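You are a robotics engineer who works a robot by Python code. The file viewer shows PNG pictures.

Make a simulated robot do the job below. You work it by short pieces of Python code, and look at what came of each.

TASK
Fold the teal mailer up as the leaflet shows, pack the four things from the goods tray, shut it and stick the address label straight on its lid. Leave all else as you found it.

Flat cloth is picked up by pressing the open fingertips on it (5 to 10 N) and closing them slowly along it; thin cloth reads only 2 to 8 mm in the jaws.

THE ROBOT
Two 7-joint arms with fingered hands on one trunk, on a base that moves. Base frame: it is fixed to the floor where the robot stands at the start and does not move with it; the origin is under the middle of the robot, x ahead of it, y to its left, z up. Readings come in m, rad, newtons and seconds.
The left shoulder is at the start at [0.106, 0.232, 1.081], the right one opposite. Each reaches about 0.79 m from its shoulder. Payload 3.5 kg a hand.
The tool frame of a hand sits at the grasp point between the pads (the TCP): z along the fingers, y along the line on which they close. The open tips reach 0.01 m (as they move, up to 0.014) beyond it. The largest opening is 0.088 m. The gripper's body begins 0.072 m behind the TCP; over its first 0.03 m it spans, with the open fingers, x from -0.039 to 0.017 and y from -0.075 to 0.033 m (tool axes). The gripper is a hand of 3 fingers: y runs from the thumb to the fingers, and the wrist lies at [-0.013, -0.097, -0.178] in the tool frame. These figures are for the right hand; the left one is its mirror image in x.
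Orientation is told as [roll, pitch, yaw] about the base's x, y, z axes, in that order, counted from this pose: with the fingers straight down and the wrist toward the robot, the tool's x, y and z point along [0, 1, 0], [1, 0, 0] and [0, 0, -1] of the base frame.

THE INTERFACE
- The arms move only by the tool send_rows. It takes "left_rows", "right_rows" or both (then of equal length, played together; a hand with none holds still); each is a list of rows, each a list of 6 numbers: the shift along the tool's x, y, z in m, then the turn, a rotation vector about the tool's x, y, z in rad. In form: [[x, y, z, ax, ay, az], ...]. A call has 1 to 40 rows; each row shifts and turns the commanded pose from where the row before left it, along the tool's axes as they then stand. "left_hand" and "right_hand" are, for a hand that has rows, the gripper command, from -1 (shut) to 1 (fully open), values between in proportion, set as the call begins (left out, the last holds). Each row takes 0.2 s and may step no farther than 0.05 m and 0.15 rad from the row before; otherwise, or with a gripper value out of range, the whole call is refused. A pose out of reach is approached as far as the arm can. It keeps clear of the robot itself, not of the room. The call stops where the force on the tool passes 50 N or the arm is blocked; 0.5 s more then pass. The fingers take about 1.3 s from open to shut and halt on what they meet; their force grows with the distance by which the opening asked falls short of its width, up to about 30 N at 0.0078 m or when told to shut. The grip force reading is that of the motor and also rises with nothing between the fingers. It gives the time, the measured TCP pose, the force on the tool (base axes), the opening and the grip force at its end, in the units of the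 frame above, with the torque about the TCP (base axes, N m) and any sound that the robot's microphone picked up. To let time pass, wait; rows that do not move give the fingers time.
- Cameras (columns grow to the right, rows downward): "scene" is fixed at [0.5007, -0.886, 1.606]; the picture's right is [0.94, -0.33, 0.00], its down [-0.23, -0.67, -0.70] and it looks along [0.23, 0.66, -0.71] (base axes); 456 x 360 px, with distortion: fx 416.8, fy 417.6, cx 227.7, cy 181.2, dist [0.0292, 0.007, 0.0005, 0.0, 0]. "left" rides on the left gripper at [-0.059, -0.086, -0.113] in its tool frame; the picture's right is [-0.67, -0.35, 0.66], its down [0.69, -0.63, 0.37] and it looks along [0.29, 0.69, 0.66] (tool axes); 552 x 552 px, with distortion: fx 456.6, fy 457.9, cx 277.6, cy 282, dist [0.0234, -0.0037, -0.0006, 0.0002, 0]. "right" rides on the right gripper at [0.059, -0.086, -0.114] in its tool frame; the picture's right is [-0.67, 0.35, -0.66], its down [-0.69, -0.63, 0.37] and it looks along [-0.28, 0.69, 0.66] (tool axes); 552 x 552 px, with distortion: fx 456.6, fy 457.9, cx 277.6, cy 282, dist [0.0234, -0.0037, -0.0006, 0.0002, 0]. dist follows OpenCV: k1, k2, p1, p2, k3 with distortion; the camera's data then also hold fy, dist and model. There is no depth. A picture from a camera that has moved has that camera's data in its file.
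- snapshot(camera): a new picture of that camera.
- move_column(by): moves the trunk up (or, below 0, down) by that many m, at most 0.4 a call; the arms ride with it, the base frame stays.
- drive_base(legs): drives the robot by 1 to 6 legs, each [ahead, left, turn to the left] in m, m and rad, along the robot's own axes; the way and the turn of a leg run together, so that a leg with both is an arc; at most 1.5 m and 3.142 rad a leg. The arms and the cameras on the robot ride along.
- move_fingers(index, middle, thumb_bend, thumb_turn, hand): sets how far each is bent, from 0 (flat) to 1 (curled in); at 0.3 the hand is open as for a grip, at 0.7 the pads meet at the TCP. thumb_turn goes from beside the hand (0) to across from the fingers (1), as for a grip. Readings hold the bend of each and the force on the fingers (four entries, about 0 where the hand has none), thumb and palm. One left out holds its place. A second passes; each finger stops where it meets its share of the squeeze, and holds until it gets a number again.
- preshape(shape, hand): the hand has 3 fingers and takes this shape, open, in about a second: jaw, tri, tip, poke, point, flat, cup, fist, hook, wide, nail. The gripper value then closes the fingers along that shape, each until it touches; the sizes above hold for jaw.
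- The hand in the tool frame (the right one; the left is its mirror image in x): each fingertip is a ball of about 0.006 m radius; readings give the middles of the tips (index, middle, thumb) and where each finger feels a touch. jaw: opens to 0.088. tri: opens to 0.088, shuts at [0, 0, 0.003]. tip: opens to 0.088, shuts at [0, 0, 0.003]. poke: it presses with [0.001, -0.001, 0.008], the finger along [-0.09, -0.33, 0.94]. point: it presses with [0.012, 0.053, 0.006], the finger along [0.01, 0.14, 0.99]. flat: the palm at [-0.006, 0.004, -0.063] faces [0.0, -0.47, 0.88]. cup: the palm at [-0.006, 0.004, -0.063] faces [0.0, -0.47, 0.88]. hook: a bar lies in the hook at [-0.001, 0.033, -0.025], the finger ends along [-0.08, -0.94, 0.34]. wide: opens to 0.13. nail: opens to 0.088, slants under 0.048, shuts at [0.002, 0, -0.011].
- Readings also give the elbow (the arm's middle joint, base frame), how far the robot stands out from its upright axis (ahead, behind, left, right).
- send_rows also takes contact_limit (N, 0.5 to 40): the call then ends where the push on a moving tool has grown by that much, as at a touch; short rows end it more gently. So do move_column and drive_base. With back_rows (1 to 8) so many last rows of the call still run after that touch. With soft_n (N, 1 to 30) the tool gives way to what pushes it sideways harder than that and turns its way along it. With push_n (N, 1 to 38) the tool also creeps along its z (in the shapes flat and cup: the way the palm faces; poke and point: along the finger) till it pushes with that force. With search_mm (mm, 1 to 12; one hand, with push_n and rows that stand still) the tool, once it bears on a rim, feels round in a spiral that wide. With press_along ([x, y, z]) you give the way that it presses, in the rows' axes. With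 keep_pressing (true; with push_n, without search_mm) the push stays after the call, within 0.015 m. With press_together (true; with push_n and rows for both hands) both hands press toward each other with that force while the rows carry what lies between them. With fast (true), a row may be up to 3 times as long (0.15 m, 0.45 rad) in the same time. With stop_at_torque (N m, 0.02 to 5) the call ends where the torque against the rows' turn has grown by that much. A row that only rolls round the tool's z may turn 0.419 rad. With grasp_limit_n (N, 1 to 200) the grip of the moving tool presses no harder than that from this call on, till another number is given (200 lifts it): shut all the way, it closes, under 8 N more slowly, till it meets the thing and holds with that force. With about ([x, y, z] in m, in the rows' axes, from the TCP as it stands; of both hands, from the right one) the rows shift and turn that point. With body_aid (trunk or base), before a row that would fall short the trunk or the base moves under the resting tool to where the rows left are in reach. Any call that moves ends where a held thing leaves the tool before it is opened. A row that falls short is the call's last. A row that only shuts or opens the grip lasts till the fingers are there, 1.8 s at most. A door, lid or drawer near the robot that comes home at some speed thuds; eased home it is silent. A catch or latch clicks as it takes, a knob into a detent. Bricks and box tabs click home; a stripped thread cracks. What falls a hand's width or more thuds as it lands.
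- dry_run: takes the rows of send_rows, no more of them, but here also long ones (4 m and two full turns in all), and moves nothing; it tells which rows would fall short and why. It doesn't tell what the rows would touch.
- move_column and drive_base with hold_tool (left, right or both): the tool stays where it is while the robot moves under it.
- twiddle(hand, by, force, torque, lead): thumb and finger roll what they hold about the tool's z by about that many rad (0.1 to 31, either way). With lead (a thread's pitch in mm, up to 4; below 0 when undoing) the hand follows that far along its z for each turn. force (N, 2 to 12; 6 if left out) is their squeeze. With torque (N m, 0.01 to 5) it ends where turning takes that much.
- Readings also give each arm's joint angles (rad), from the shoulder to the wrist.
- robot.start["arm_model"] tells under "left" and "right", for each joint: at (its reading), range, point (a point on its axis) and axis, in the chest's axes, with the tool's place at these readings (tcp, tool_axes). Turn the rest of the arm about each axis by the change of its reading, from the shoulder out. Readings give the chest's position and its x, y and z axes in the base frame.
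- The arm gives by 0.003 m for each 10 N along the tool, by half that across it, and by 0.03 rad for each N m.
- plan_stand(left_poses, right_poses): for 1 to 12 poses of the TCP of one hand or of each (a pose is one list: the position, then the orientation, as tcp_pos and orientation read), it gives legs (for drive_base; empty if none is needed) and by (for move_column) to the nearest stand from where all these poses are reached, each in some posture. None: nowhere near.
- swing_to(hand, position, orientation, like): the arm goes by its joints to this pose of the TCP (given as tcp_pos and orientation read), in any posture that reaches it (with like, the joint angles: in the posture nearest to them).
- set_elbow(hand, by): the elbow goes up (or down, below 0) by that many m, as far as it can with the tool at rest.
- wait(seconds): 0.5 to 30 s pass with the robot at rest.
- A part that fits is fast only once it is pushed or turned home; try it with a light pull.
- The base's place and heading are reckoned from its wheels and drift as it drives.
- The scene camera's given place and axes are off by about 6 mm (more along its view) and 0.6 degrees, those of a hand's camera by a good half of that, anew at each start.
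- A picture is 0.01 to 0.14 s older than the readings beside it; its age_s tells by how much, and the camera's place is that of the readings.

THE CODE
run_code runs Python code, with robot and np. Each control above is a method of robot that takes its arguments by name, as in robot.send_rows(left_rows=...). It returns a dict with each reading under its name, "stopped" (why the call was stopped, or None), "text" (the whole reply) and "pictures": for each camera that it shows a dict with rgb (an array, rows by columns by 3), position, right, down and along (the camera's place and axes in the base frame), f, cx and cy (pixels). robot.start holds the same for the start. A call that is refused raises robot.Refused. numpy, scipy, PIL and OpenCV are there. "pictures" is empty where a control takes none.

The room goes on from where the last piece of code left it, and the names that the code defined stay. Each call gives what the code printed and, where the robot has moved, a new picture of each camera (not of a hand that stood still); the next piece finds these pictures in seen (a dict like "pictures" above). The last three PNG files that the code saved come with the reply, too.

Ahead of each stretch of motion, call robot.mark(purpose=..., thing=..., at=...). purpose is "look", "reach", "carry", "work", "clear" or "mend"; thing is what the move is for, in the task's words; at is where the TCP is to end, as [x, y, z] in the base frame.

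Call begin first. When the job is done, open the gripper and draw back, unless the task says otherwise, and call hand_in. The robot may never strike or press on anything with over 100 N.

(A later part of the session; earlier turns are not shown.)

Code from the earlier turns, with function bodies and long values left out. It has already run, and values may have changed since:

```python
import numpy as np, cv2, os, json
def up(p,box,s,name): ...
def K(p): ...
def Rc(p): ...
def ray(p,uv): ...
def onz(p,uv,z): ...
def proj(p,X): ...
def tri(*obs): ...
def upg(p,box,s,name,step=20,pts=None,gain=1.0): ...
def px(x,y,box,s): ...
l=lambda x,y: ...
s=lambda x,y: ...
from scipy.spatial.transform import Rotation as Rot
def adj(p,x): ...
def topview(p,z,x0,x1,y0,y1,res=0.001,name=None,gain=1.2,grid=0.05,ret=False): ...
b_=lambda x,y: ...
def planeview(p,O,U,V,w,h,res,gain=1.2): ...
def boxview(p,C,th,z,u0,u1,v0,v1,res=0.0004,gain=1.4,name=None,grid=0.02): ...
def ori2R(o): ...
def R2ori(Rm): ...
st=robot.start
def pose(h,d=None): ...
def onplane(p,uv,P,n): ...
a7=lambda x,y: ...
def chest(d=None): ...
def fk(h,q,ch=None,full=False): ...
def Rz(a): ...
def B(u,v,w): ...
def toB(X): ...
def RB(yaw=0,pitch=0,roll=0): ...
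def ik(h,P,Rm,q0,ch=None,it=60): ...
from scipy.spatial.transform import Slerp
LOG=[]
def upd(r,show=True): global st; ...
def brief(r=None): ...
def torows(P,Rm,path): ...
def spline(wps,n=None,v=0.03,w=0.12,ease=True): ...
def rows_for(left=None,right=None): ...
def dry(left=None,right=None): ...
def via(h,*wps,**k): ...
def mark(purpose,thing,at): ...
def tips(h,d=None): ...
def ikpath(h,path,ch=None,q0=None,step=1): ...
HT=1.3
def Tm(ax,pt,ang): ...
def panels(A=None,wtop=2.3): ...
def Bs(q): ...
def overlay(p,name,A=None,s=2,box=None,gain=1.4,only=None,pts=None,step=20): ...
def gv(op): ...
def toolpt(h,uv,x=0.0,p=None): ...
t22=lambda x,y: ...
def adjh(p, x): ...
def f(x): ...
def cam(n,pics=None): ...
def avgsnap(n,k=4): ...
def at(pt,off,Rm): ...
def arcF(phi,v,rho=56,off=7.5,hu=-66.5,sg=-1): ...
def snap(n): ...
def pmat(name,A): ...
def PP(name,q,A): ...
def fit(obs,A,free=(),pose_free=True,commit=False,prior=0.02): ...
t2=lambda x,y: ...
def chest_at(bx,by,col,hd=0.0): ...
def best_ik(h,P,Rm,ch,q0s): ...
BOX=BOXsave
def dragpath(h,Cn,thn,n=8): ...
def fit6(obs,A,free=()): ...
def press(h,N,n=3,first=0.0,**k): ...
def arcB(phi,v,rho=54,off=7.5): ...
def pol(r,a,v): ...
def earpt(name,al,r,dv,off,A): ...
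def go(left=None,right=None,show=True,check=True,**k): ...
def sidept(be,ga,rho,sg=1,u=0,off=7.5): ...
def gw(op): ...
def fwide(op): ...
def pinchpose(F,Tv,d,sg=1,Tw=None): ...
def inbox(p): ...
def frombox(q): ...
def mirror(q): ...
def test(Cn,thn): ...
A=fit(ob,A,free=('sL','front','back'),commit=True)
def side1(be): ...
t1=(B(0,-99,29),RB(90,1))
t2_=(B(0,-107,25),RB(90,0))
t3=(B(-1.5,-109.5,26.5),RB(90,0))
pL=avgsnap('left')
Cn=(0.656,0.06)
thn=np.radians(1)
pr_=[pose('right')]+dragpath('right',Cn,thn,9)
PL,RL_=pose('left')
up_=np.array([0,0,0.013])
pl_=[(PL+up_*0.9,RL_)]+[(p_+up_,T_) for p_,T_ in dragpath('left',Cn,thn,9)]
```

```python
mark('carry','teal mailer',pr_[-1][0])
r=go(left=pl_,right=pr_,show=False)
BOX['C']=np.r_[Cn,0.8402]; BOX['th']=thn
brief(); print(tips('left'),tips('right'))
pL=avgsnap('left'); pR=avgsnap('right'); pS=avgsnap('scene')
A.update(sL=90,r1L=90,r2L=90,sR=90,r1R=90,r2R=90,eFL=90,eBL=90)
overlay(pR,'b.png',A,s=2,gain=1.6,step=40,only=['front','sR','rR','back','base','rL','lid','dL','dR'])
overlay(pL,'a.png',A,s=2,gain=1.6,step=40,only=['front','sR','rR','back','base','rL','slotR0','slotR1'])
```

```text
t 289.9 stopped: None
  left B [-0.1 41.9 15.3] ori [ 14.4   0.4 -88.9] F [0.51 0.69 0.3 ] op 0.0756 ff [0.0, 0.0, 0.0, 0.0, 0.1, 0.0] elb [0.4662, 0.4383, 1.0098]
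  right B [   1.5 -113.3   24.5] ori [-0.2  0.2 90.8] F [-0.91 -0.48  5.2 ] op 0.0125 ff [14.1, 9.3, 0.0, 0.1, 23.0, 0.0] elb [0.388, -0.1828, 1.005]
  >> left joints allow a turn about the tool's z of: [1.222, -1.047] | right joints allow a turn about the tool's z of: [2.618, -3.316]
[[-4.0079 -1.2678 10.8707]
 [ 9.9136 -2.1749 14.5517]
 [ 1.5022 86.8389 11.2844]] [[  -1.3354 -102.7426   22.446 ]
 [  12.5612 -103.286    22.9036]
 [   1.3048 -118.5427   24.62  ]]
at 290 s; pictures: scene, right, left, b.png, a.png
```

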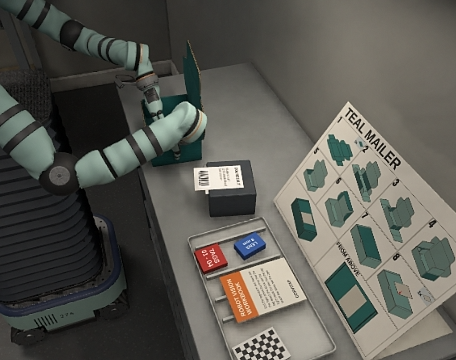

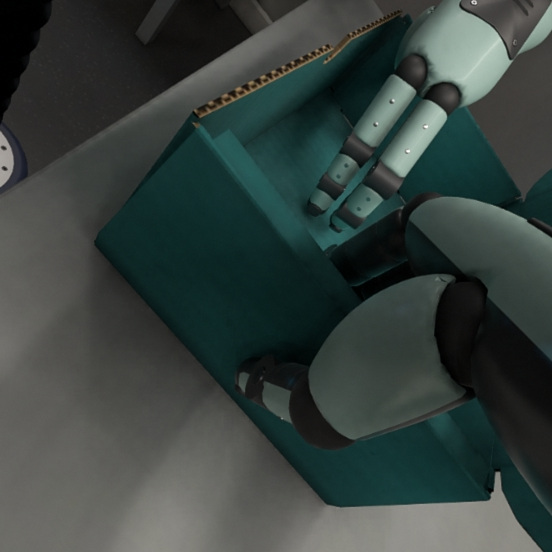

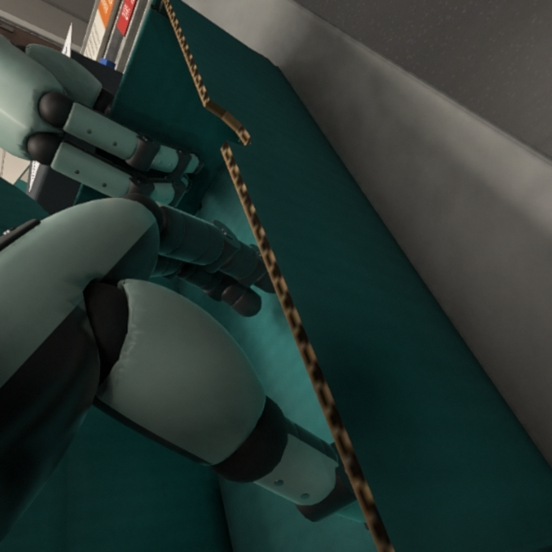

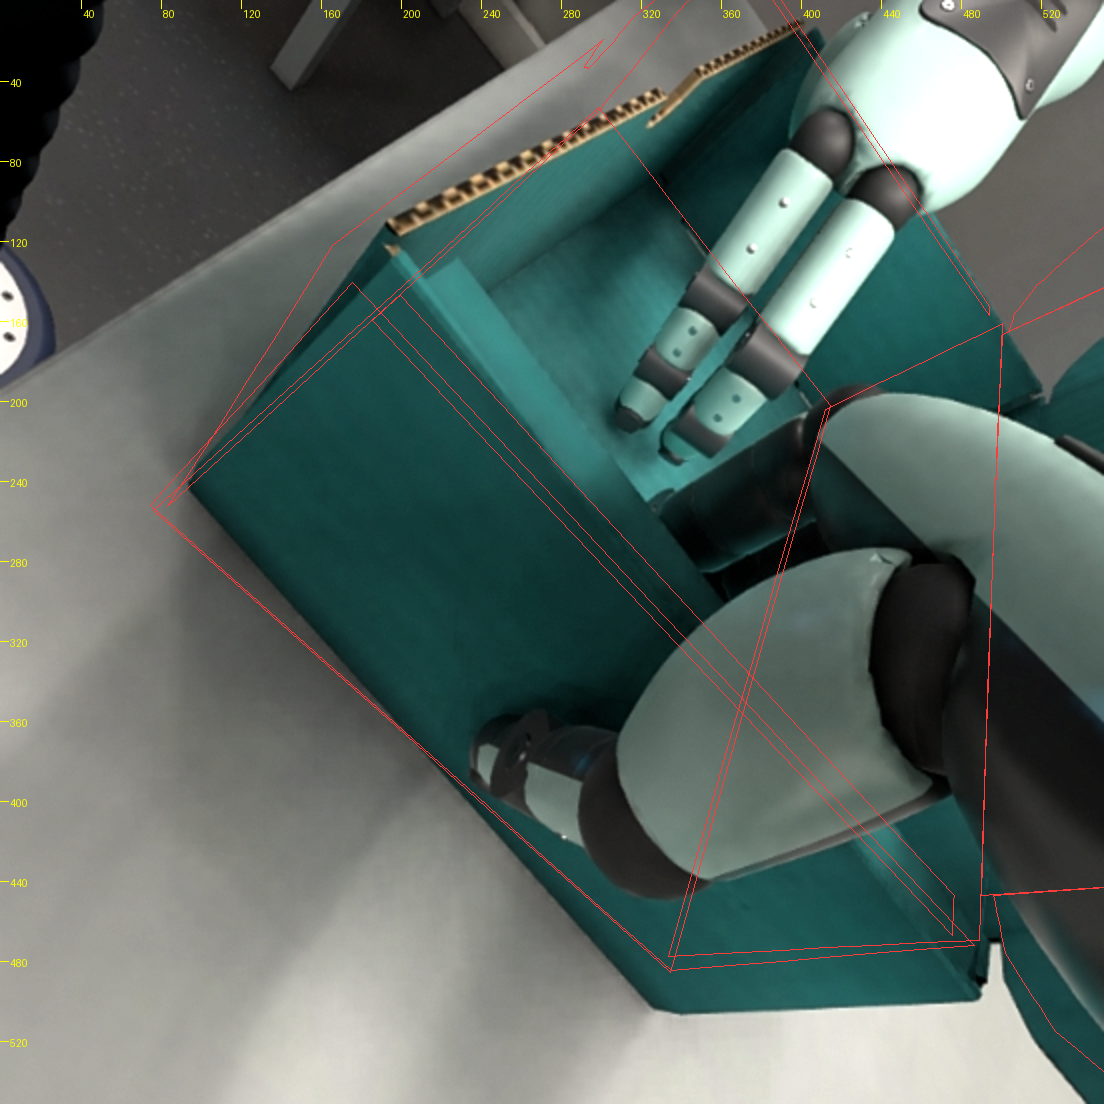

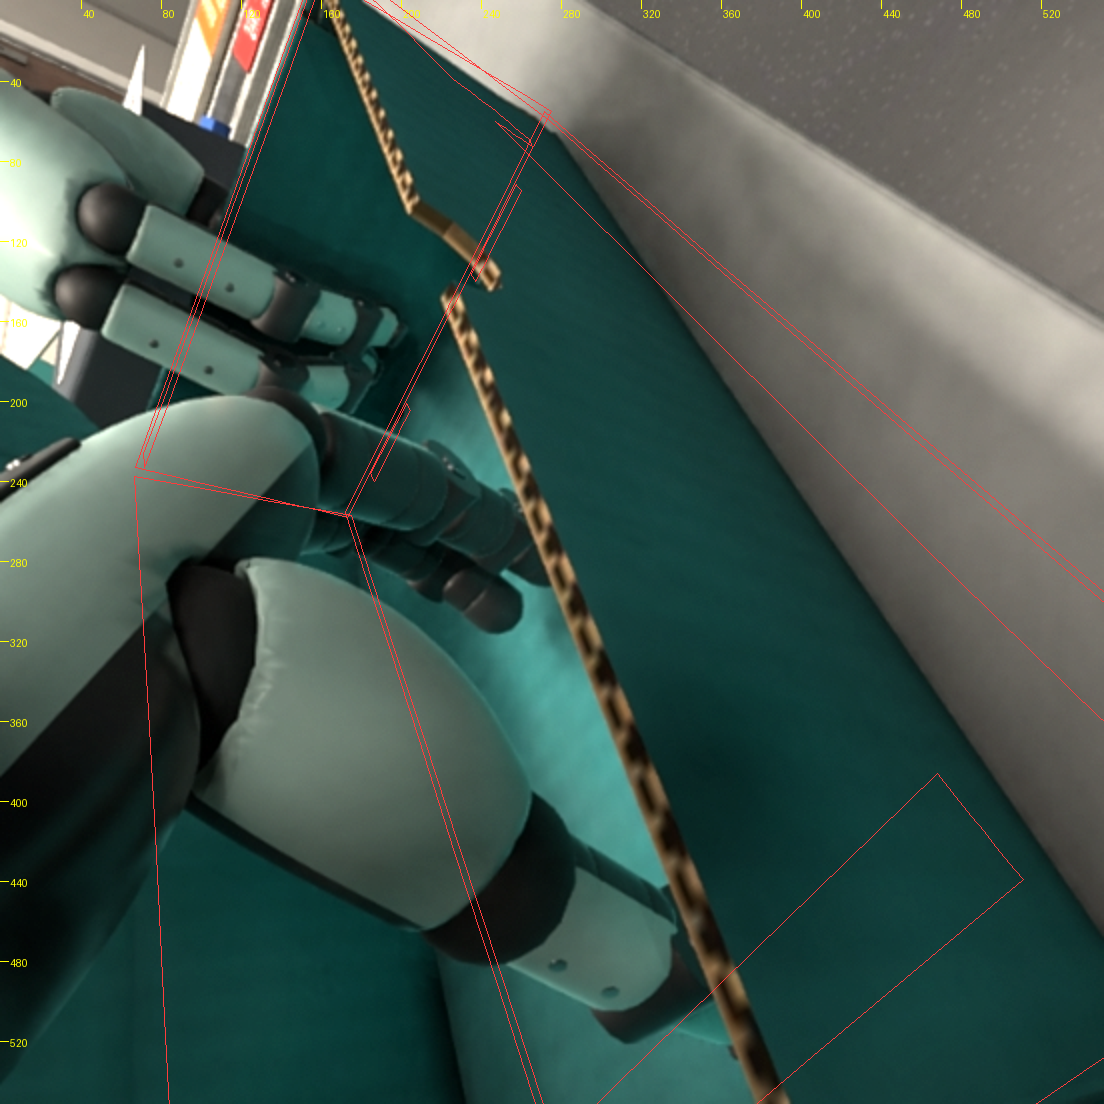

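```python
ob=[(pR,'sR',(-67.5,-112.5,0),t2(188,487)),(pR,'sR',(67.5,-112.5,0),t2(660,1010)),(pR,'sR',(67.5,-177,0),t2(979,998)),(pR,'front',(-131,-109.5),t2(394,234)),(pR,'front',(-131,109.5),t2(803,27)),(pR,'front',(-131,-10),t2(666,98)),
    (pL,'front',(-131,10),t2(440,296)),(pL,'front',(-131,-10),t2(408,210)),(pL,'front',(-66.5,-109.5,0),t2(560,133))]
A=fit(ob,A,free=('front',),commit=True)
print(BOX,np.degrees(BOX['th']))
overlay(pR,'b.png',A,s=2,gain=1.6,step=40,only=['front','sR','rR','back','base','rL','lid','dL','dR'])
overlay(pS,'a.png',A,s=5,box=(110,20,290,220),gain=1.3)
print(tips('left'),tips('right'))
```

```text
shift [15.17  1.09 -7.16] {'front': np.float64(86.1)} res [-0.1 -1.3  0.5  2.5 -2.6  2.1  3.2  2.5  3.4 -0.6  2.7  0.1  3.9 -3.5  4.8  1.3  2.4 -0.2]
{'C': array([0.6712, 0.0611, 0.8402]), 'th': np.float64(-0.10748543465029947)} -6.158461764591378
[[-18.7835  -4.4684  10.8707]
 [ -4.8575  -3.6336  14.5517]
 [-24.2957  83.6382  11.2844]] [[  -3.4867 -104.8192   22.446 ]
 [  10.3692 -103.6266   22.9036]
 [   1.1018 -120.1671   24.62  ]]
at 290 s; pictures: b.png, a.png
```

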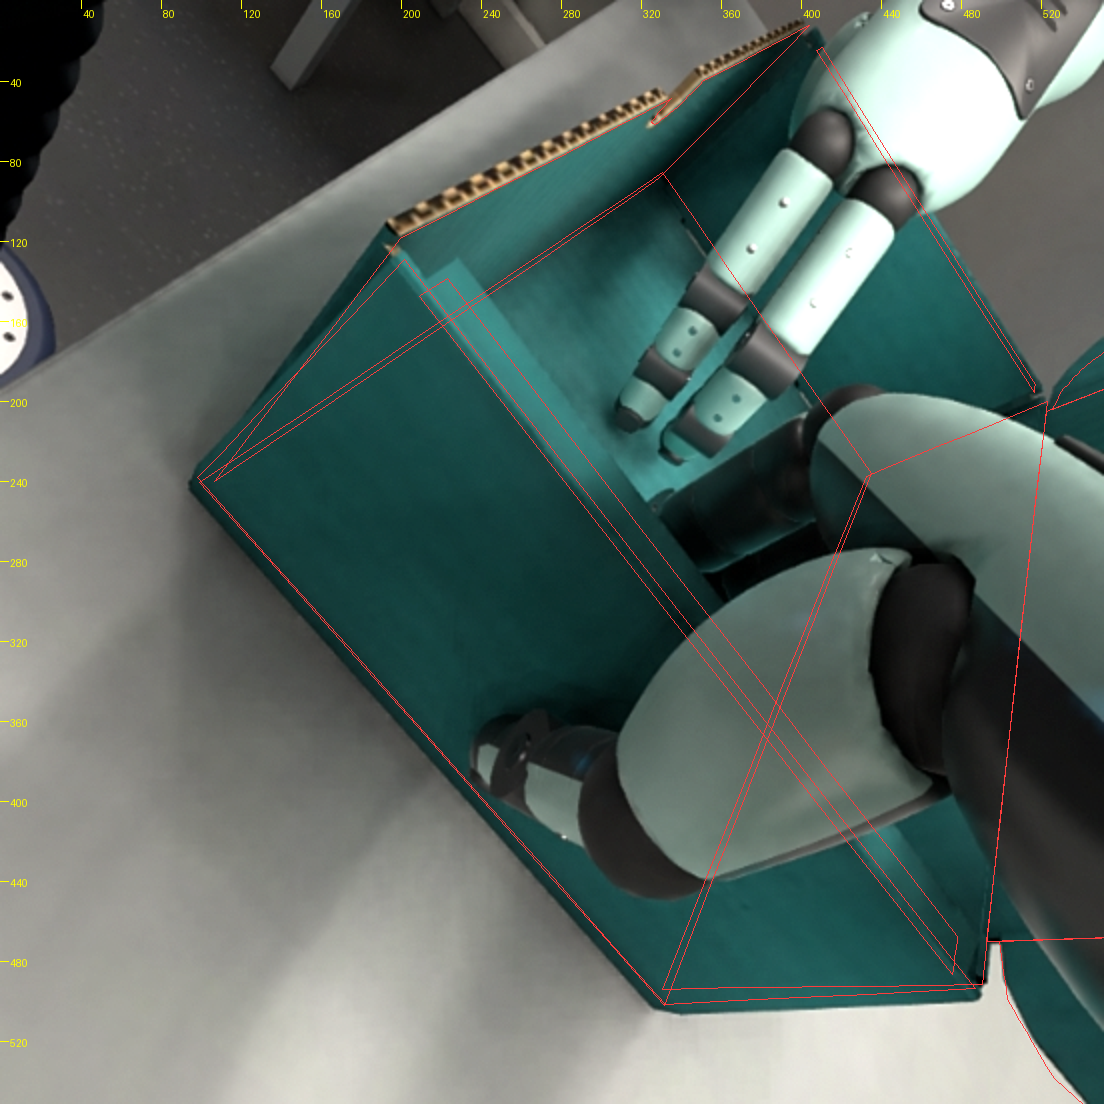

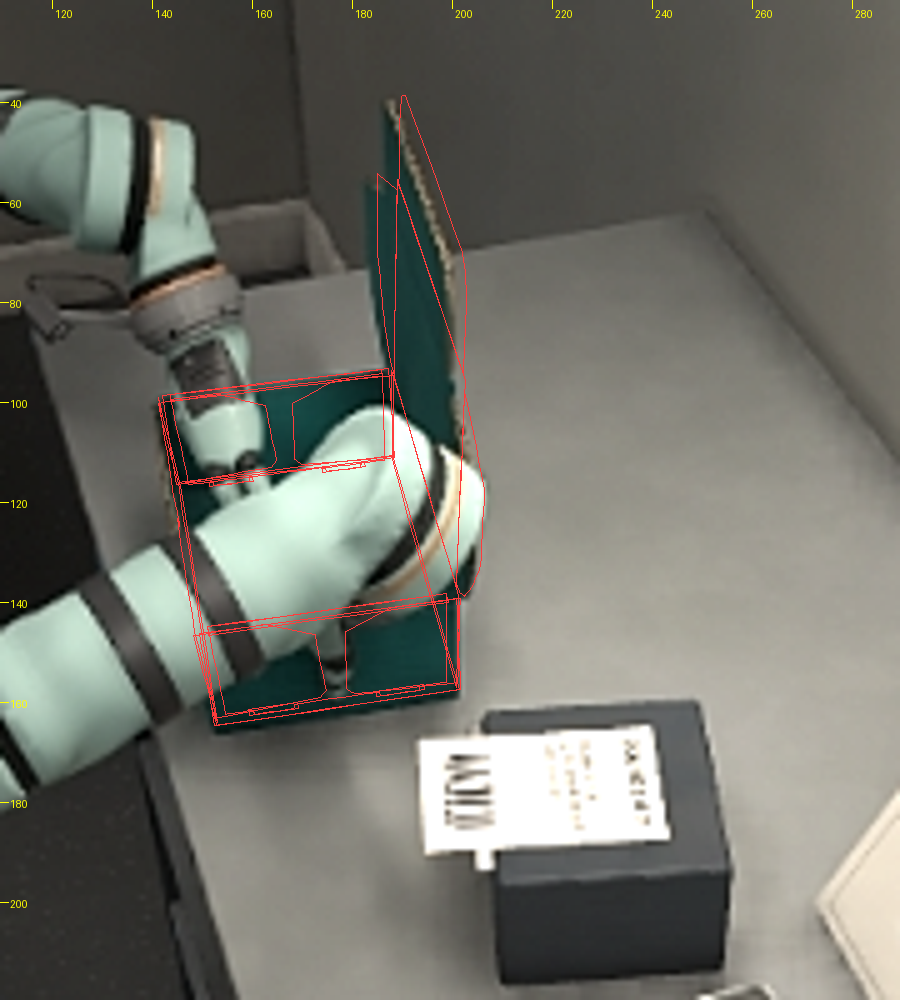

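```python
RHl=RB(-90,0,14)
if (Rz(BOX['th']).T@RHl)[0,2]<0: RHl=RB(-90,0,-14)
tl=(B(0,38,12),RHl)
PR,RR_=pose('right')
pr_=[(PR,RR_)]*2+spline([(PR,RR_),(B(2,-112,70),RB(92,3)),(B(8,-135,100),RB(95,15)),(B(35,-190,114),RB(104,35))],v=0.035)
pl_=via('left',tl,n=3)
mark('clear','teal mailer: right wall',pr_[-1][0])
r=go(left=pl_,right=pr_,right_hand=gw(0.05))
mark('work','teal mailer: hold the floor',pose('left')[0])
press('left',18,n=2,first=0.003)
print(tips('left'),tips('right'))
pL=avgsnap('left'); pR=avgsnap('right')
A['lid']=1
overlay(pR,'b.png',A,s=2,gain=1.6,step=40,only=['front','sR','rR','back','base','rL','lid','dL','dR','tuck'])
upg(pL,(100,0,330,260),4,'a.png',step=20,gain=2.2)
```

```text
right hand would fall short: row 11 (row 11: joint 5 at its end (1 is at the shoulder); short by 0.008 m and 0.035 rad; another posture of the arm reaches the last pose; with body_aid the robot looks for a place from which the rows are in reach)
left fingertips at the last pose, as now bent (base frame): [[0.668, 0.057, 0.848], [0.682, 0.055, 0.851], [0.683, 0.144, 0.848]]
right fingertips at the last pose, as now bent (base frame): [[0.679, -0.119, 0.959], [0.693, -0.119, 0.96], [0.684, -0.133, 0.952]]
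Traceback (most recent call last):
  File "code99", line 8, in <module>
    r=go(left=pl_,right=pr_,right_hand=gw(0.05))
  File "code58", line 6, in go
    if not tx.startswith('every row is in reach'): print(tx); raise RuntimeError('not in reach')
                                                              ^^^^^^^^^^^^^^^^^^^^^^^^^^^^^^^^^^
RuntimeError: not in reach
at 290 s; pictures: scene
```

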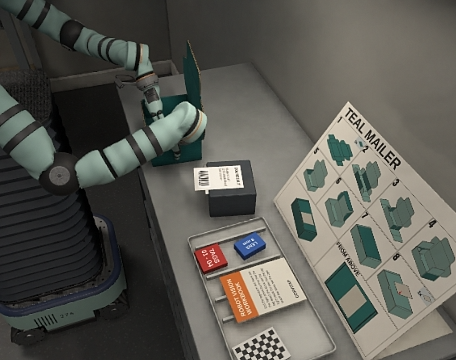

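```python
def flappt(name,de,a_,d_,off,A):
    sg=1 if name[-1]=='L' else -1
    return tuple(PP(name,(131+a_,sg*(101.5+d_),HT+off),dict(A,**{name:de})))
def Rside(sg,yaw,roll,pitch=0):
    "sg=-1 right hand: fingers point left and down; sg=+1 mirrored"
    T=RB(-sg*yaw,pitch,roll)
    if (Rz(BOX['th']+np.radians(-sg*yaw)).T@T)[1,2]*sg>0: T=RB(-sg*yaw,pitch,-roll)
    return T
print(np.round(Rz(BOX['th']).T@Rside(-1,0,55),2)); print(np.round(Rz(BOX['th']).T@Rside(1,0,55),2))
FJ=np.array([-0.002,0.0495,0.002])
def flappath(sg,des,off0=-7.5):
    nm='dL' if sg>0 else 'dR'
    return [at(flappt(nm,de,47,38,off0,A),FJ*np.array([-sg,1,1]),Rside(sg,12-32*min(1,de/120),55)) for de in des]
fp=flappath(-1,[0,30,60,90,110,132])
for p_,T_ in fp: print(np.round(toB(p_)))
out=at((55,-200,118),FJ,Rside(-1,25,45)); pre=at((86,-172,116),FJ,Rside(-1,14,55))
path=spline([pose('right'),(B(2,-112,72),RB(90,3)),(B(4,-140,104),Slerp([0,1],Rot.from_matrix([RB(90,3),out[1]]))(0.3).as_matrix()),out,pre,flappath(-1,[0],-14)[0]],v=0.04,w=0.13)
print(len(path))
ikpath('right',path+fp,step=3)
dry(right=path+flappath(-1,list(range(0,133,12))))
```

```text
[[ 0.    1.    0.  ]
 [ 0.57 -0.    0.82]
 [ 0.82  0.   -0.57]]
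[[ 0.    1.   -0.  ]
 [ 0.57 -0.   -0.82]
 [-0.82  0.   -0.57]]
[  33. -150.  115.]
[  12. -142.  116.]
[  -5. -124.  117.]
[-13. -99. 118.]
[-12. -81. 118.]
[ -6. -65. 118.]
19
0 [ 0.5   0.67 -0.12  1.49  2.02 -2.   -0.55] 0.0 0.0 [ 0.39 -0.19  1.01]
3 [ 0.5   0.74 -0.08  1.54  2.11 -1.95 -0.34] 0.0 0.0 [ 0.39 -0.21  1.03]
6 [ 0.47  0.8  -0.03  1.48  2.2  -1.89 -0.17] 0.0 0.0 [ 0.37 -0.23  1.04]
9 [ 0.42  0.87  0.03  1.39  2.27 -1.81  0.01] 0.0 0.0 [ 0.36 -0.24  1.04]
12 [ 0.36  0.92  0.07  1.34  2.3  -1.72  0.2 ] 0.0 0.0 [ 0.34 -0.26  1.05]
15 [ 0.32  0.88  0.09  1.35  2.25 -1.56  0.34] 0.0 0.0 [ 0.33 -0.25  1.04]
18 [ 0.29  0.78  0.05  1.48  2.06 -1.33  0.47] 0.0 0.0 [ 0.33 -0.23  1.01]
21 [ 0.02  0.76  0.08  1.93  1.6  -0.99  0.85] 0.0 0.0 [ 0.25 -0.23  1.  ]
24 [ 0.    0.52 -0.02  2.17  0.91 -1.07  1.41] 0.0 0.0 [ 0.24 -0.17  0.95]
every row is in reach
right fingertips at the last pose, as now bent (base frame): [[0.667, -0.002, 0.959], [0.663, -0.01, 0.949], [0.652, 0.002, 0.958]]
at 290 s; pictures: scene
```

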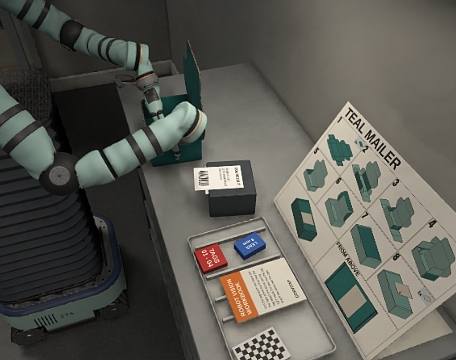

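```python
PR,RR_=pose('right')
f0=flappath(-1,[0],-16)[0]
Rm_=Slerp([0,1],Rot.from_matrix([RB(90,3),out[1]]))
path=spline([(PR,RR_),(B(2,-112,68),RB(90,3)),(B(4,-135,102),Rm_(0.25).as_matrix()),at((52,-195,118),FJ,Rm_(0.9).as_matrix()),pre,f0],v=0.045,w=0.14,n=16)
pr_=[(PR,RR_)]*2+path
pl_=via('left',tl,n=3)
mark('reach','teal mailer: right dust flap',f0[0])
r=go(left=pl_,right=pr_,right_hand=gw(0.088))
mark('work','teal mailer: hold the floor',pose('left')[0])
press('left',18,n=2,first=0.003)
print(tips('left'),tips('right'))
pL=avgsnap('left'); pR=avgsnap('right')
A['lid']=1
overlay(pR,'b.png',A,s=2,gain=1.6,step=40,only=['front','sR','rR','back','base','rL','lid','dL','dR','tuck'])
upg(pL,(100,0,330,260),4,'a.png',step=20,gain=2.2)
```

```text
t 295.7 stopped: None
  left B [ 2.1 37.5 12.4] ori [ 14.1  -0.6 -95.9] F [-1.43 -0.76  2.8 ] op 0.0762 ff [3.8, 0.0, 0.0, 0.0, 0.0, 0.0] elb [0.4793, 0.4274, 1.0221]
  right B [  38.9 -149.1  114.7] ori [55.2  0.2  6. ] F [ 1.13 -0.18  0.1 ] op 0.0889 ff [0.5, 0.1, 0.0, 0.0, 0.1, 0.0] elb [0.3231, -0.2325, 1.0151]
  >> left joints allow a turn about the tool's z of: [0.873, -1.047] | right joints allow a turn about the tool's z of: [2.269, -1.222]
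t 296.8 stopped: None
  left B [ 1.2 37.5 11.2] ori [ 14.  -1. -96.] F [ 1.46  1.36 18.6 ] op 0.0733 ff [12.6, 0.0, 0.0, 0.0, 5.6, 0.0] elb [0.4777, 0.4285, 1.0242]
  right B [  37.6 -148.   114.1] ori [55.1  0.1  6. ] F [-0.33 -0.64 -0.6 ] op 0.0889 ff [0.2, 0.1, 0.1, 0.0, 0.0, 0.0] elb [0.3268, -0.2318, 1.0138]
  >> left joints allow a turn about the tool's z of: [0.873, -1.047]
[[-1.809  -6.5145  8.0132]
 [11.2397 -6.6223 11.4847]
 [ 2.6643 84.5078  7.8546]] [[  85.9379 -132.4669  117.0198]
 [  86.8149 -139.4391  103.857 ]
 [ -12.0673 -158.0829  113.8318]]
at 297 s; pictures: scene, right, left, b.png, a.png
```

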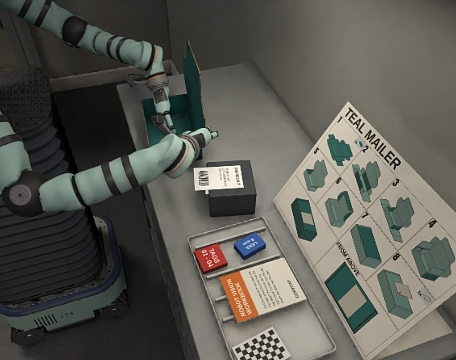

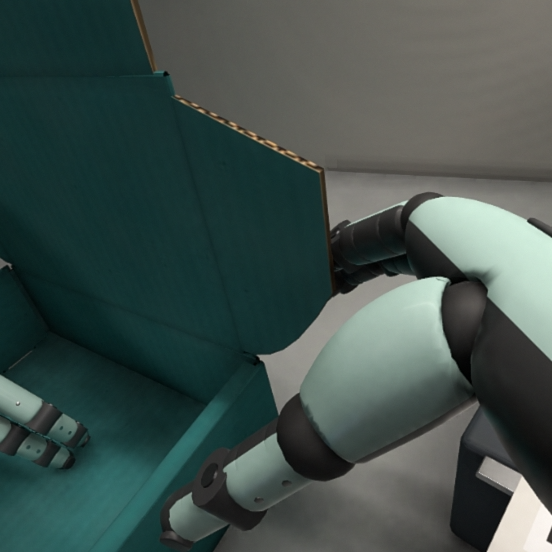

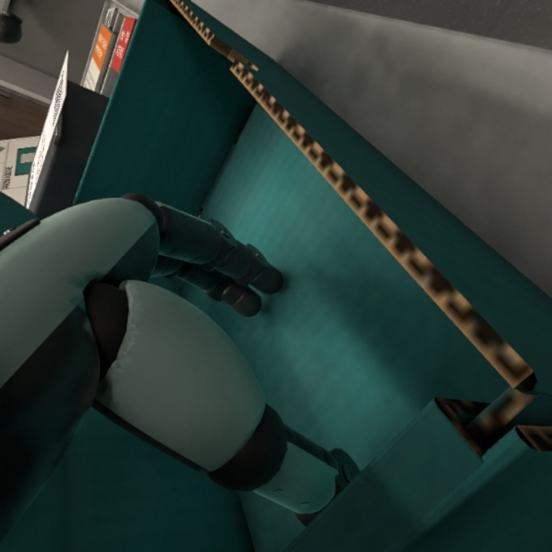

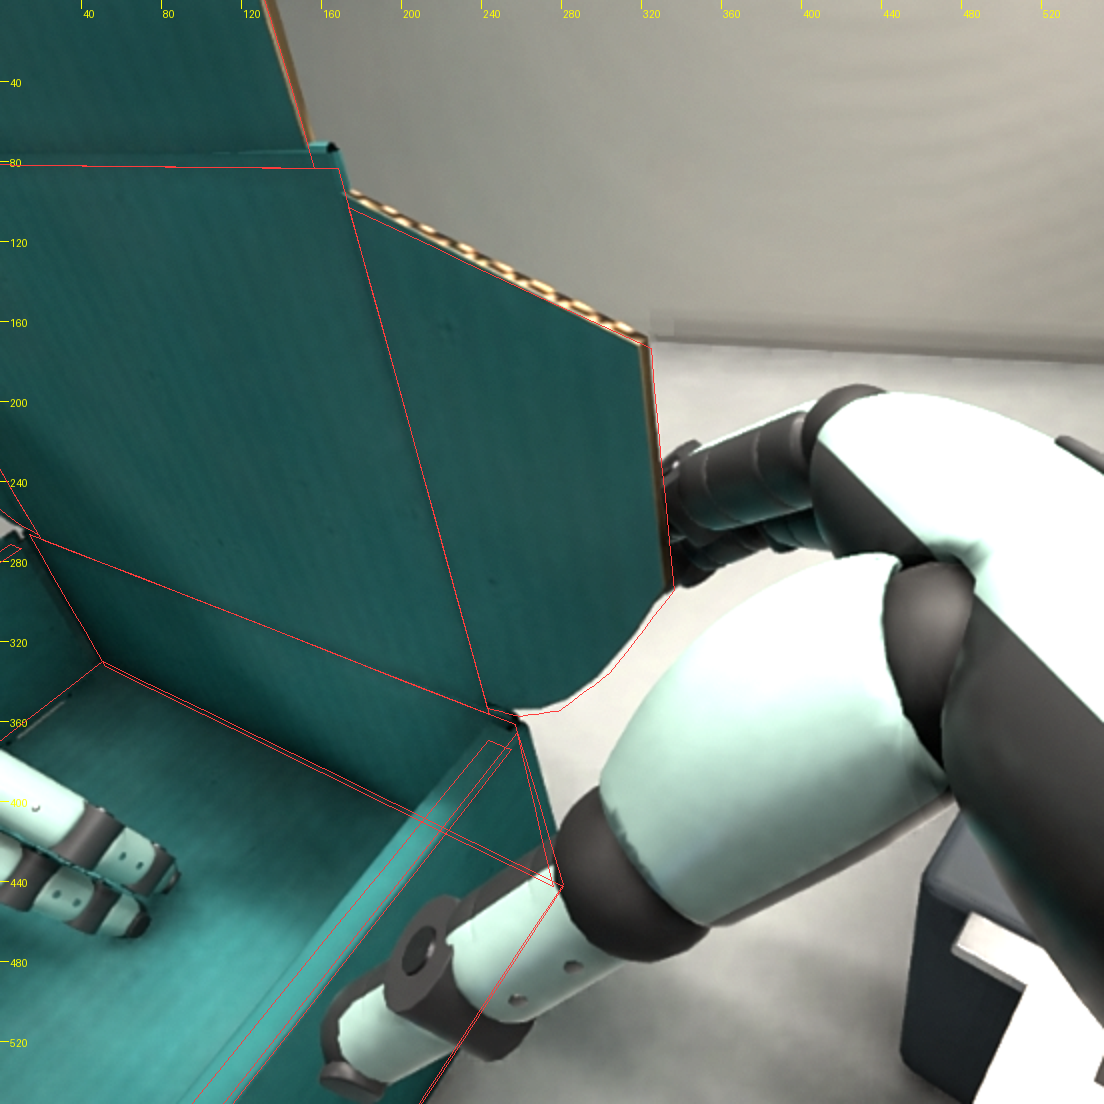

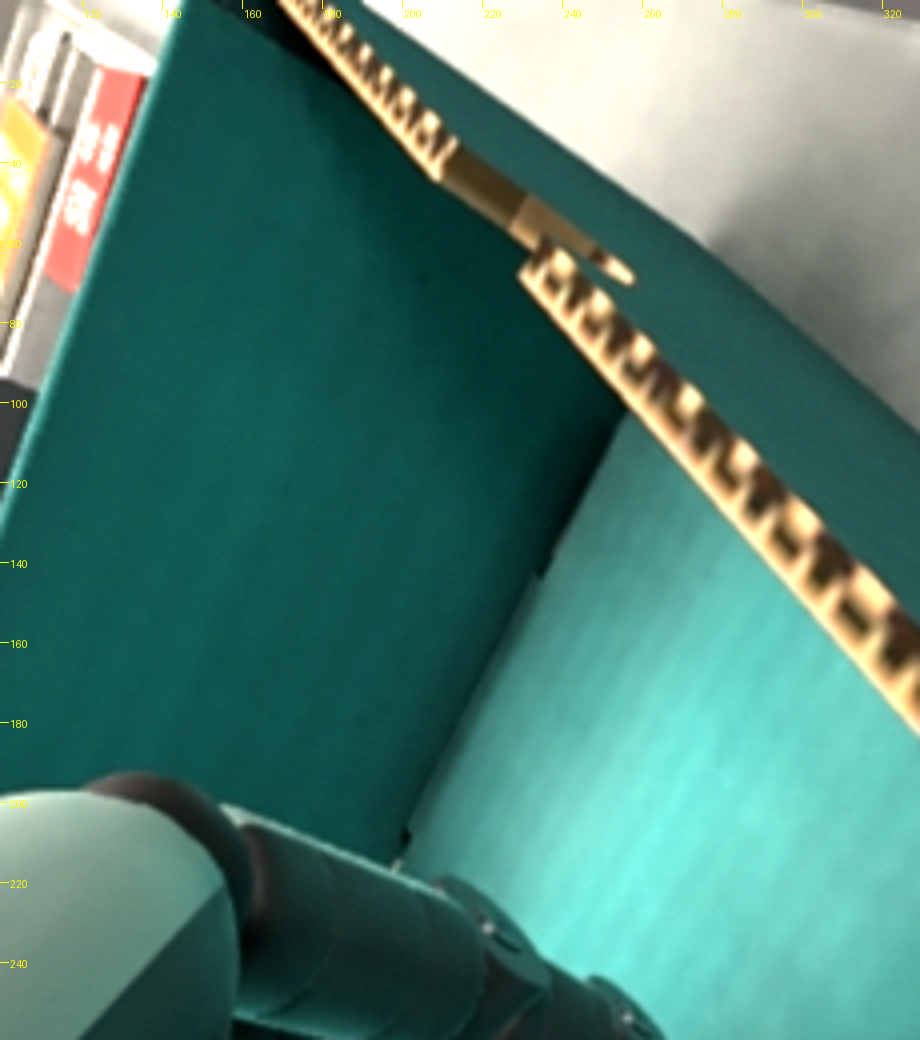

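```python
pL=avgsnap('left',10); pR=avgsnap('right',6)
upg(pL,(180,80,280,230),7,'a.png',step=10,gain=3.2)
overlay(pL,'b.png',A,s=7,box=(180,80,280,230),gain=3.2,step=10,only=['slotR0','slotR1','iR'])
upg(pR,(0,300,80,400),10,'c.png',step=10,gain=3.2)
for d in LOG[-9:]: print(d['t'],[x for x in d['text'].split('\n') if 'heard' in x])
```

```text
278.8 []
280.7 []
282.5 []
283.9 []
285.8 []
287.1 []
289.9 []
295.7 []
296.8 []
at 297 s; pictures: a.png, b.png, c.png
```

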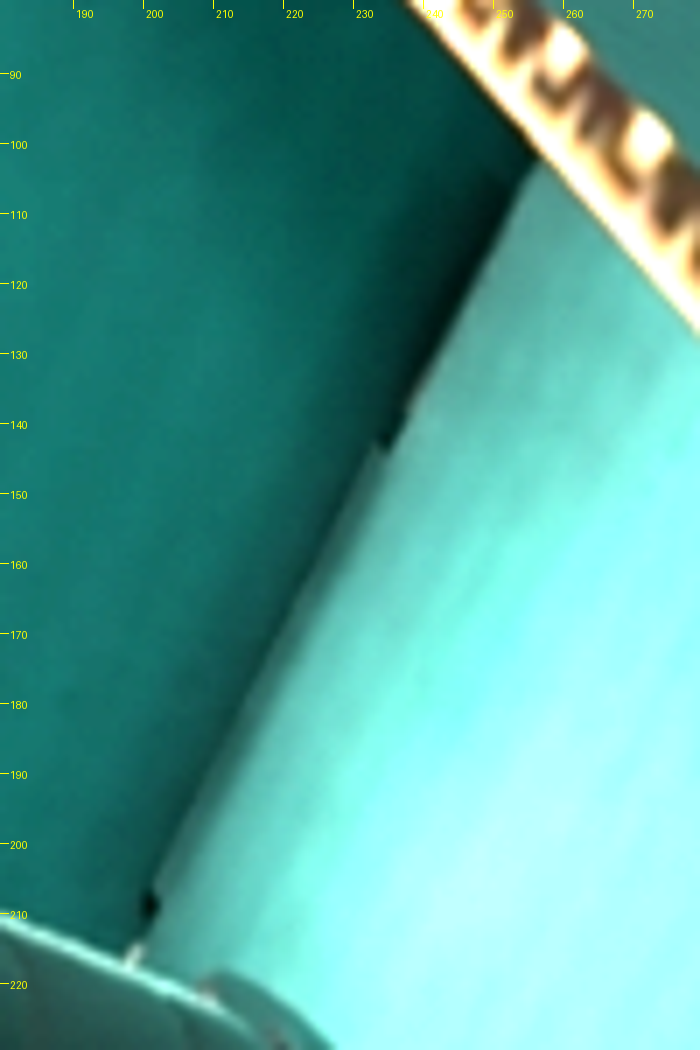

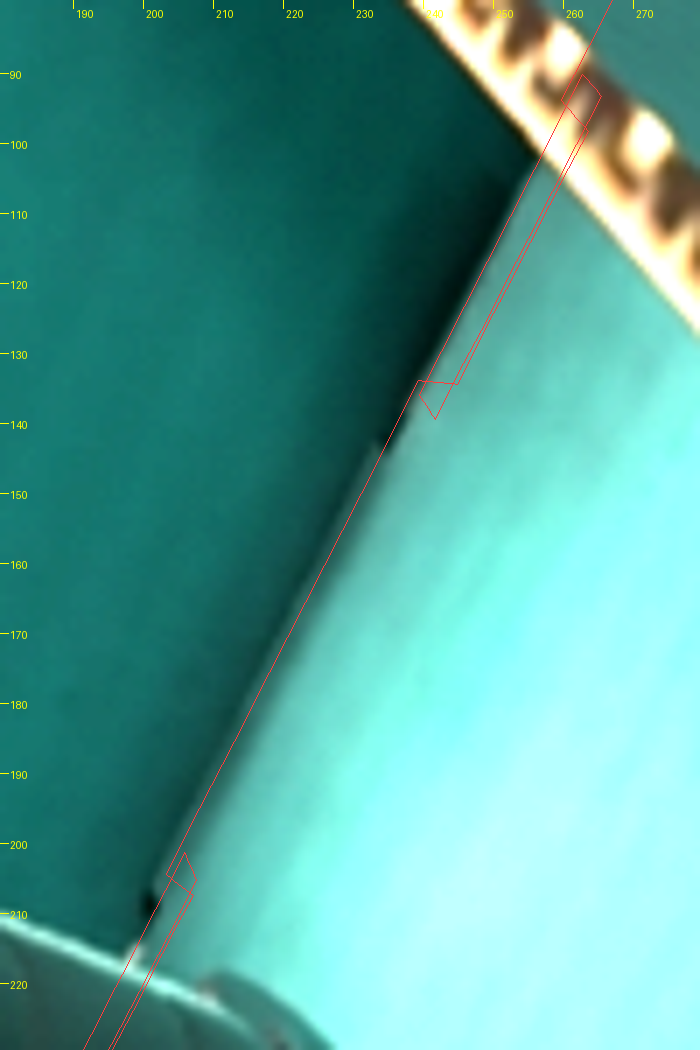

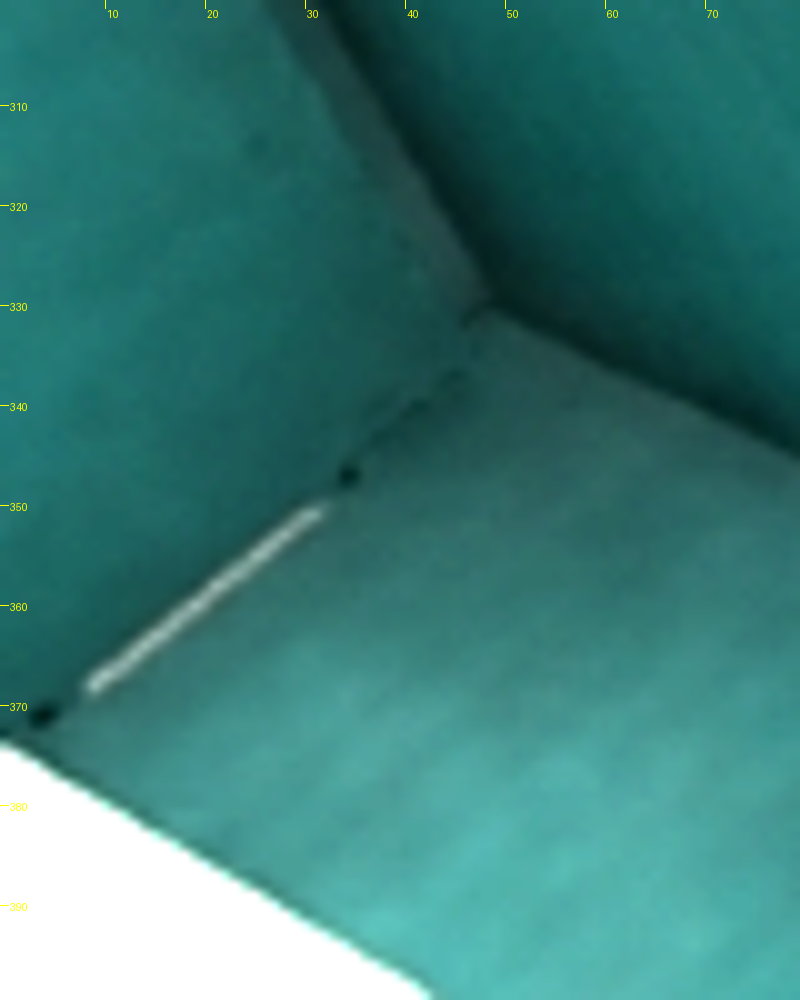

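```python
des=[0,8,18,30,42,55,68,80,92,104,114,123,131]
pr_=flappath(-1,des)
mark('work','teal mailer: right dust flap',pr_[-1][0])
r=go(right=pr_,contact_limit=9)
print(tips('right'),flappt('dR',131,47,38,-7.5,A))
pR=avgsnap('right'); pL=avgsnap('left')
overlay(pR,'b.png',dict(A,dR=125),s=2,gain=1.6,step=40,only=['front','sR','rR','back','base','rL','lid','dL','dR','tuck'])
```

```text
t 301.9 stopped: None
  left B [ 0.4 37.5 11.2] ori [ 14.2  -0.9 -96. ] F [-0.08  2.61 17.5 ] op 0.0751 ff [12.2, 0.1, 0.0, 0.1, 5.8, 0.0] elb [0.4777, 0.4247, 1.0229]
  right B [ -8.9 -65.6 118.5] ori [ 54.8  -0.1 -26.6] F [-1.28 -2.15  0.  ] op 0.0858 ff [2.2, 0.0, 0.0, 0.0, 0.0, 0.1] elb [0.2426, -0.1604, 0.9458]
  >> right joints allow a turn about the tool's z of: [1.047, -0.524]
[[ 30.8312 -73.6011 118.6032]
 [ 37.0277 -85.3819 109.3444]
 [-55.6249 -47.8742 117.8089]] (np.float64(38.47430168386721), np.float64(-82.23007875003152), np.float64(113.9905611387589))
at 302 s; pictures: scene, right, b.png
```

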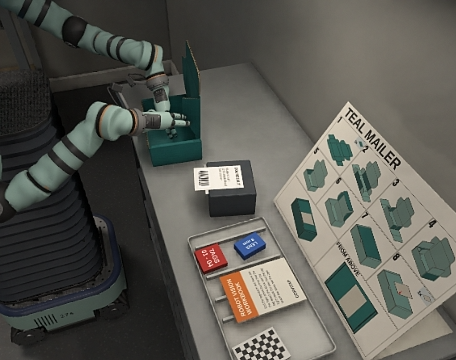

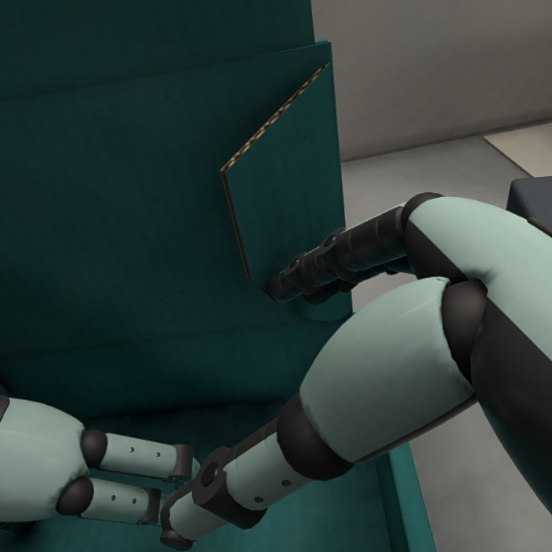

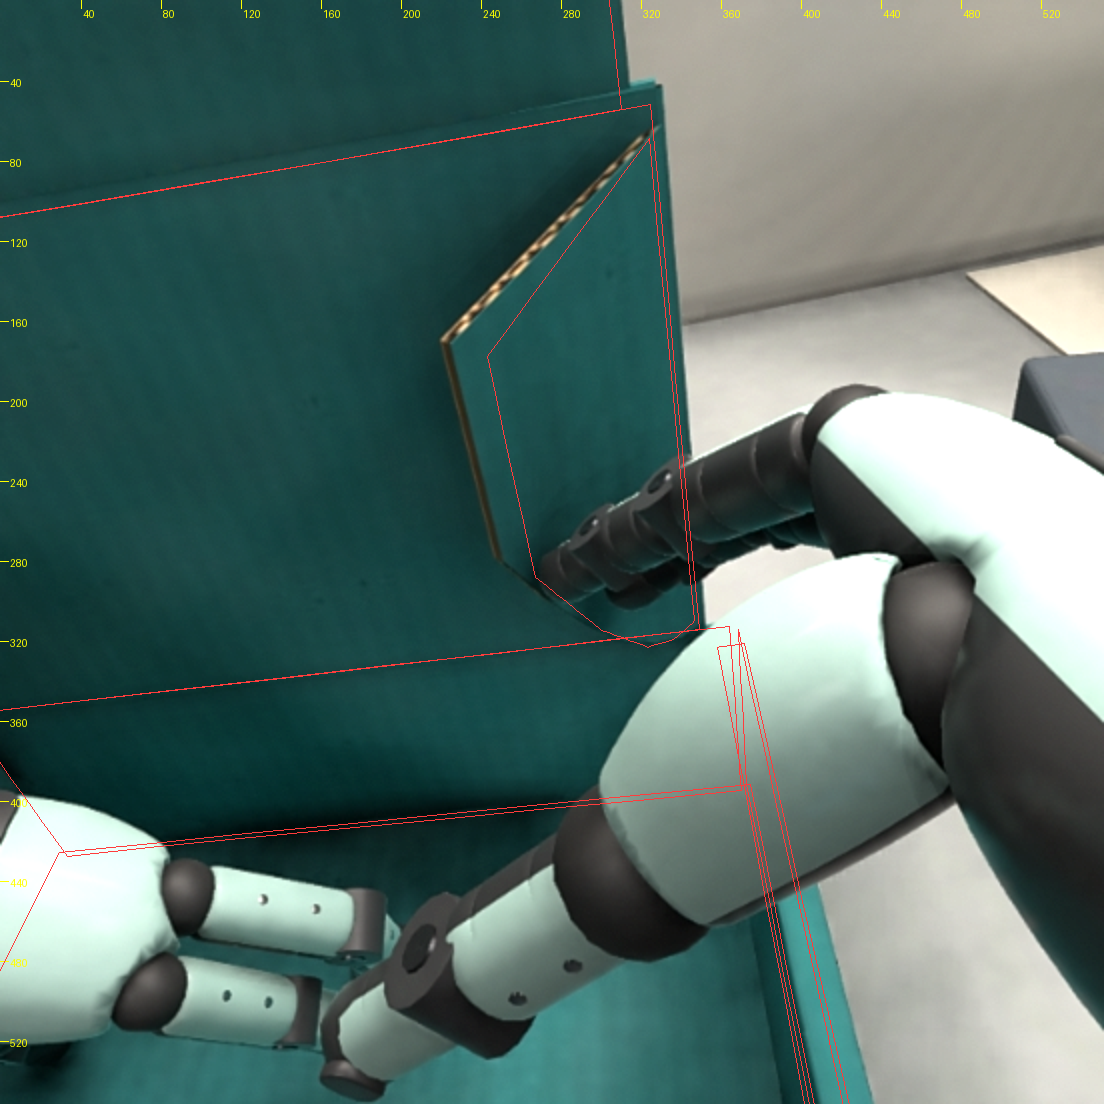

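```python
Rr_=Rside(-1,0,12)
IDX=np.array([0.005,0.006,0.003])
t0=at((-24,-107,82),IDX,Rr_)
pr_=via('right',at((8,-112,118),FJ,Rside(-1,-14,45)),at((-22,-110,100),IDX,Rside(-1,-4,22)),t0,n=8)
mark('reach','teal mailer: right rim',t0[0])
r=go(right=pr_,right_hand=-1); print(tips('right'))
pR=avgsnap('right')
overlay(pR,'b.png',dict(A,dR=95),s=2,gain=1.6,step=40,only=['front','sR','rR','back','base','rL','lid','dL','dR','tuck'])
```

```text
t 304.0 stopped: None
  left B [ 0.8 37.  11.3] ori [ 14.2  -0.9 -96. ] F [-0.6   1.85 18.2 ] op 0.0753 ff [11.4, 0.0, 0.0, 0.0, 6.3, 0.1] elb [0.4777, 0.4247, 1.0229]
  right B [ -28.2 -112.9   84.2] ori [12.1  0.1 -5.8] F [-0.01  0.1  -0.6 ] op 0.027 ff [0.0, 0.0, 0.0, 0.1, 0.0, 0.0] elb [0.3027, -0.2426, 1.0172]
  >> right joints allow a turn about the tool's z of: [0.873, -5.061]
[[ -14.0548 -107.5463   82.1389]
 [  -7.9774 -122.1106   79.6199]
 [ -50.131  -112.2004   81.016 ]]
at 304 s; pictures: scene, right, b.png
```

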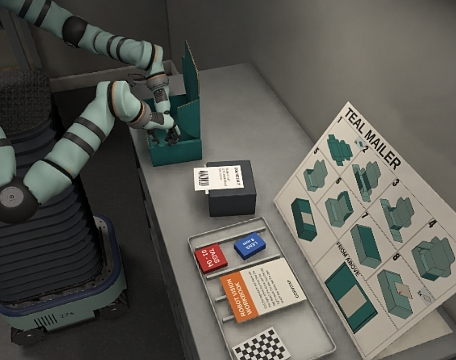

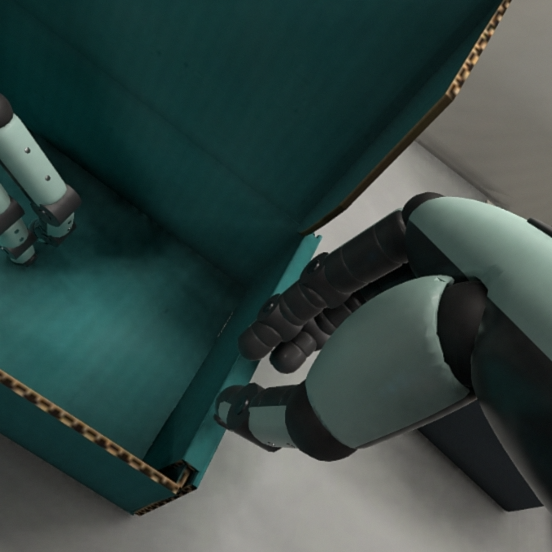

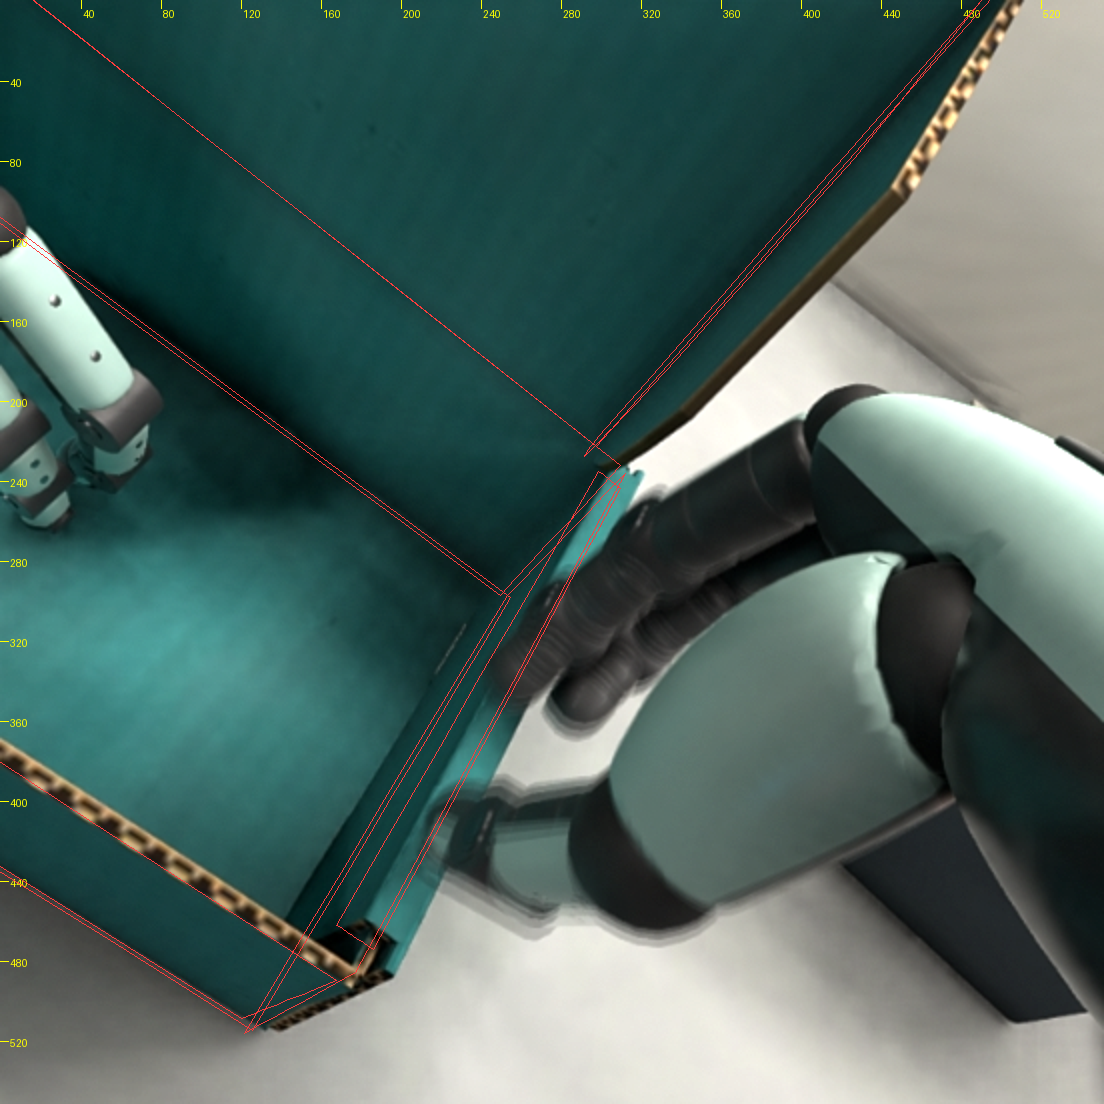

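```python
pR=avgsnap('right',6); pL=avgsnap('left',6)
upg(pR,(120,420,220,530),9,'a.png',step=10,gain=2.5)
ob=[(pR,'dR',(233,-157,1.3),t2(903,192)),(pR,'dR',(187,-157,1.3),t2(690,415)),(pR,'sR',(-67.5,-177,0),t2(392,976)),(pR,'sR',(-67.5,-112.5,0),t2(265,1030)),(pR,'sR',(67.5,-177,0),t2(643,473)),(pR,'front',(-131,-109.5,1.3),t2(358,978)),(pR,'base',(35,-104),t2(452,645))]
A3=fit(ob,dict(A,dR=85),free=('dR','sR','front','lid'))
overlay(pR,'b.png',A3,s=2,gain=1.6,step=40,only=['front','sR','rR','back','base','rL','lid','dL','dR','tuck'])
upg(pL,(0,0,276,276),4,'c.png',step=20,gain=2)
```

```text
shift [ 1.32 -1.36  0.62] {'dR': np.float64(88.5), 'sR': np.float64(89.2), 'front': np.float64(86.3), 'lid': np.float64(1.2)} res [-1.2  1.3  1.6 -2.   0.5 -0.8  2.6  1.  -1.6  2.  -1.8 -1.  -1.4  2. ]
at 305 s; pictures: a.png, b.png, c.png
```

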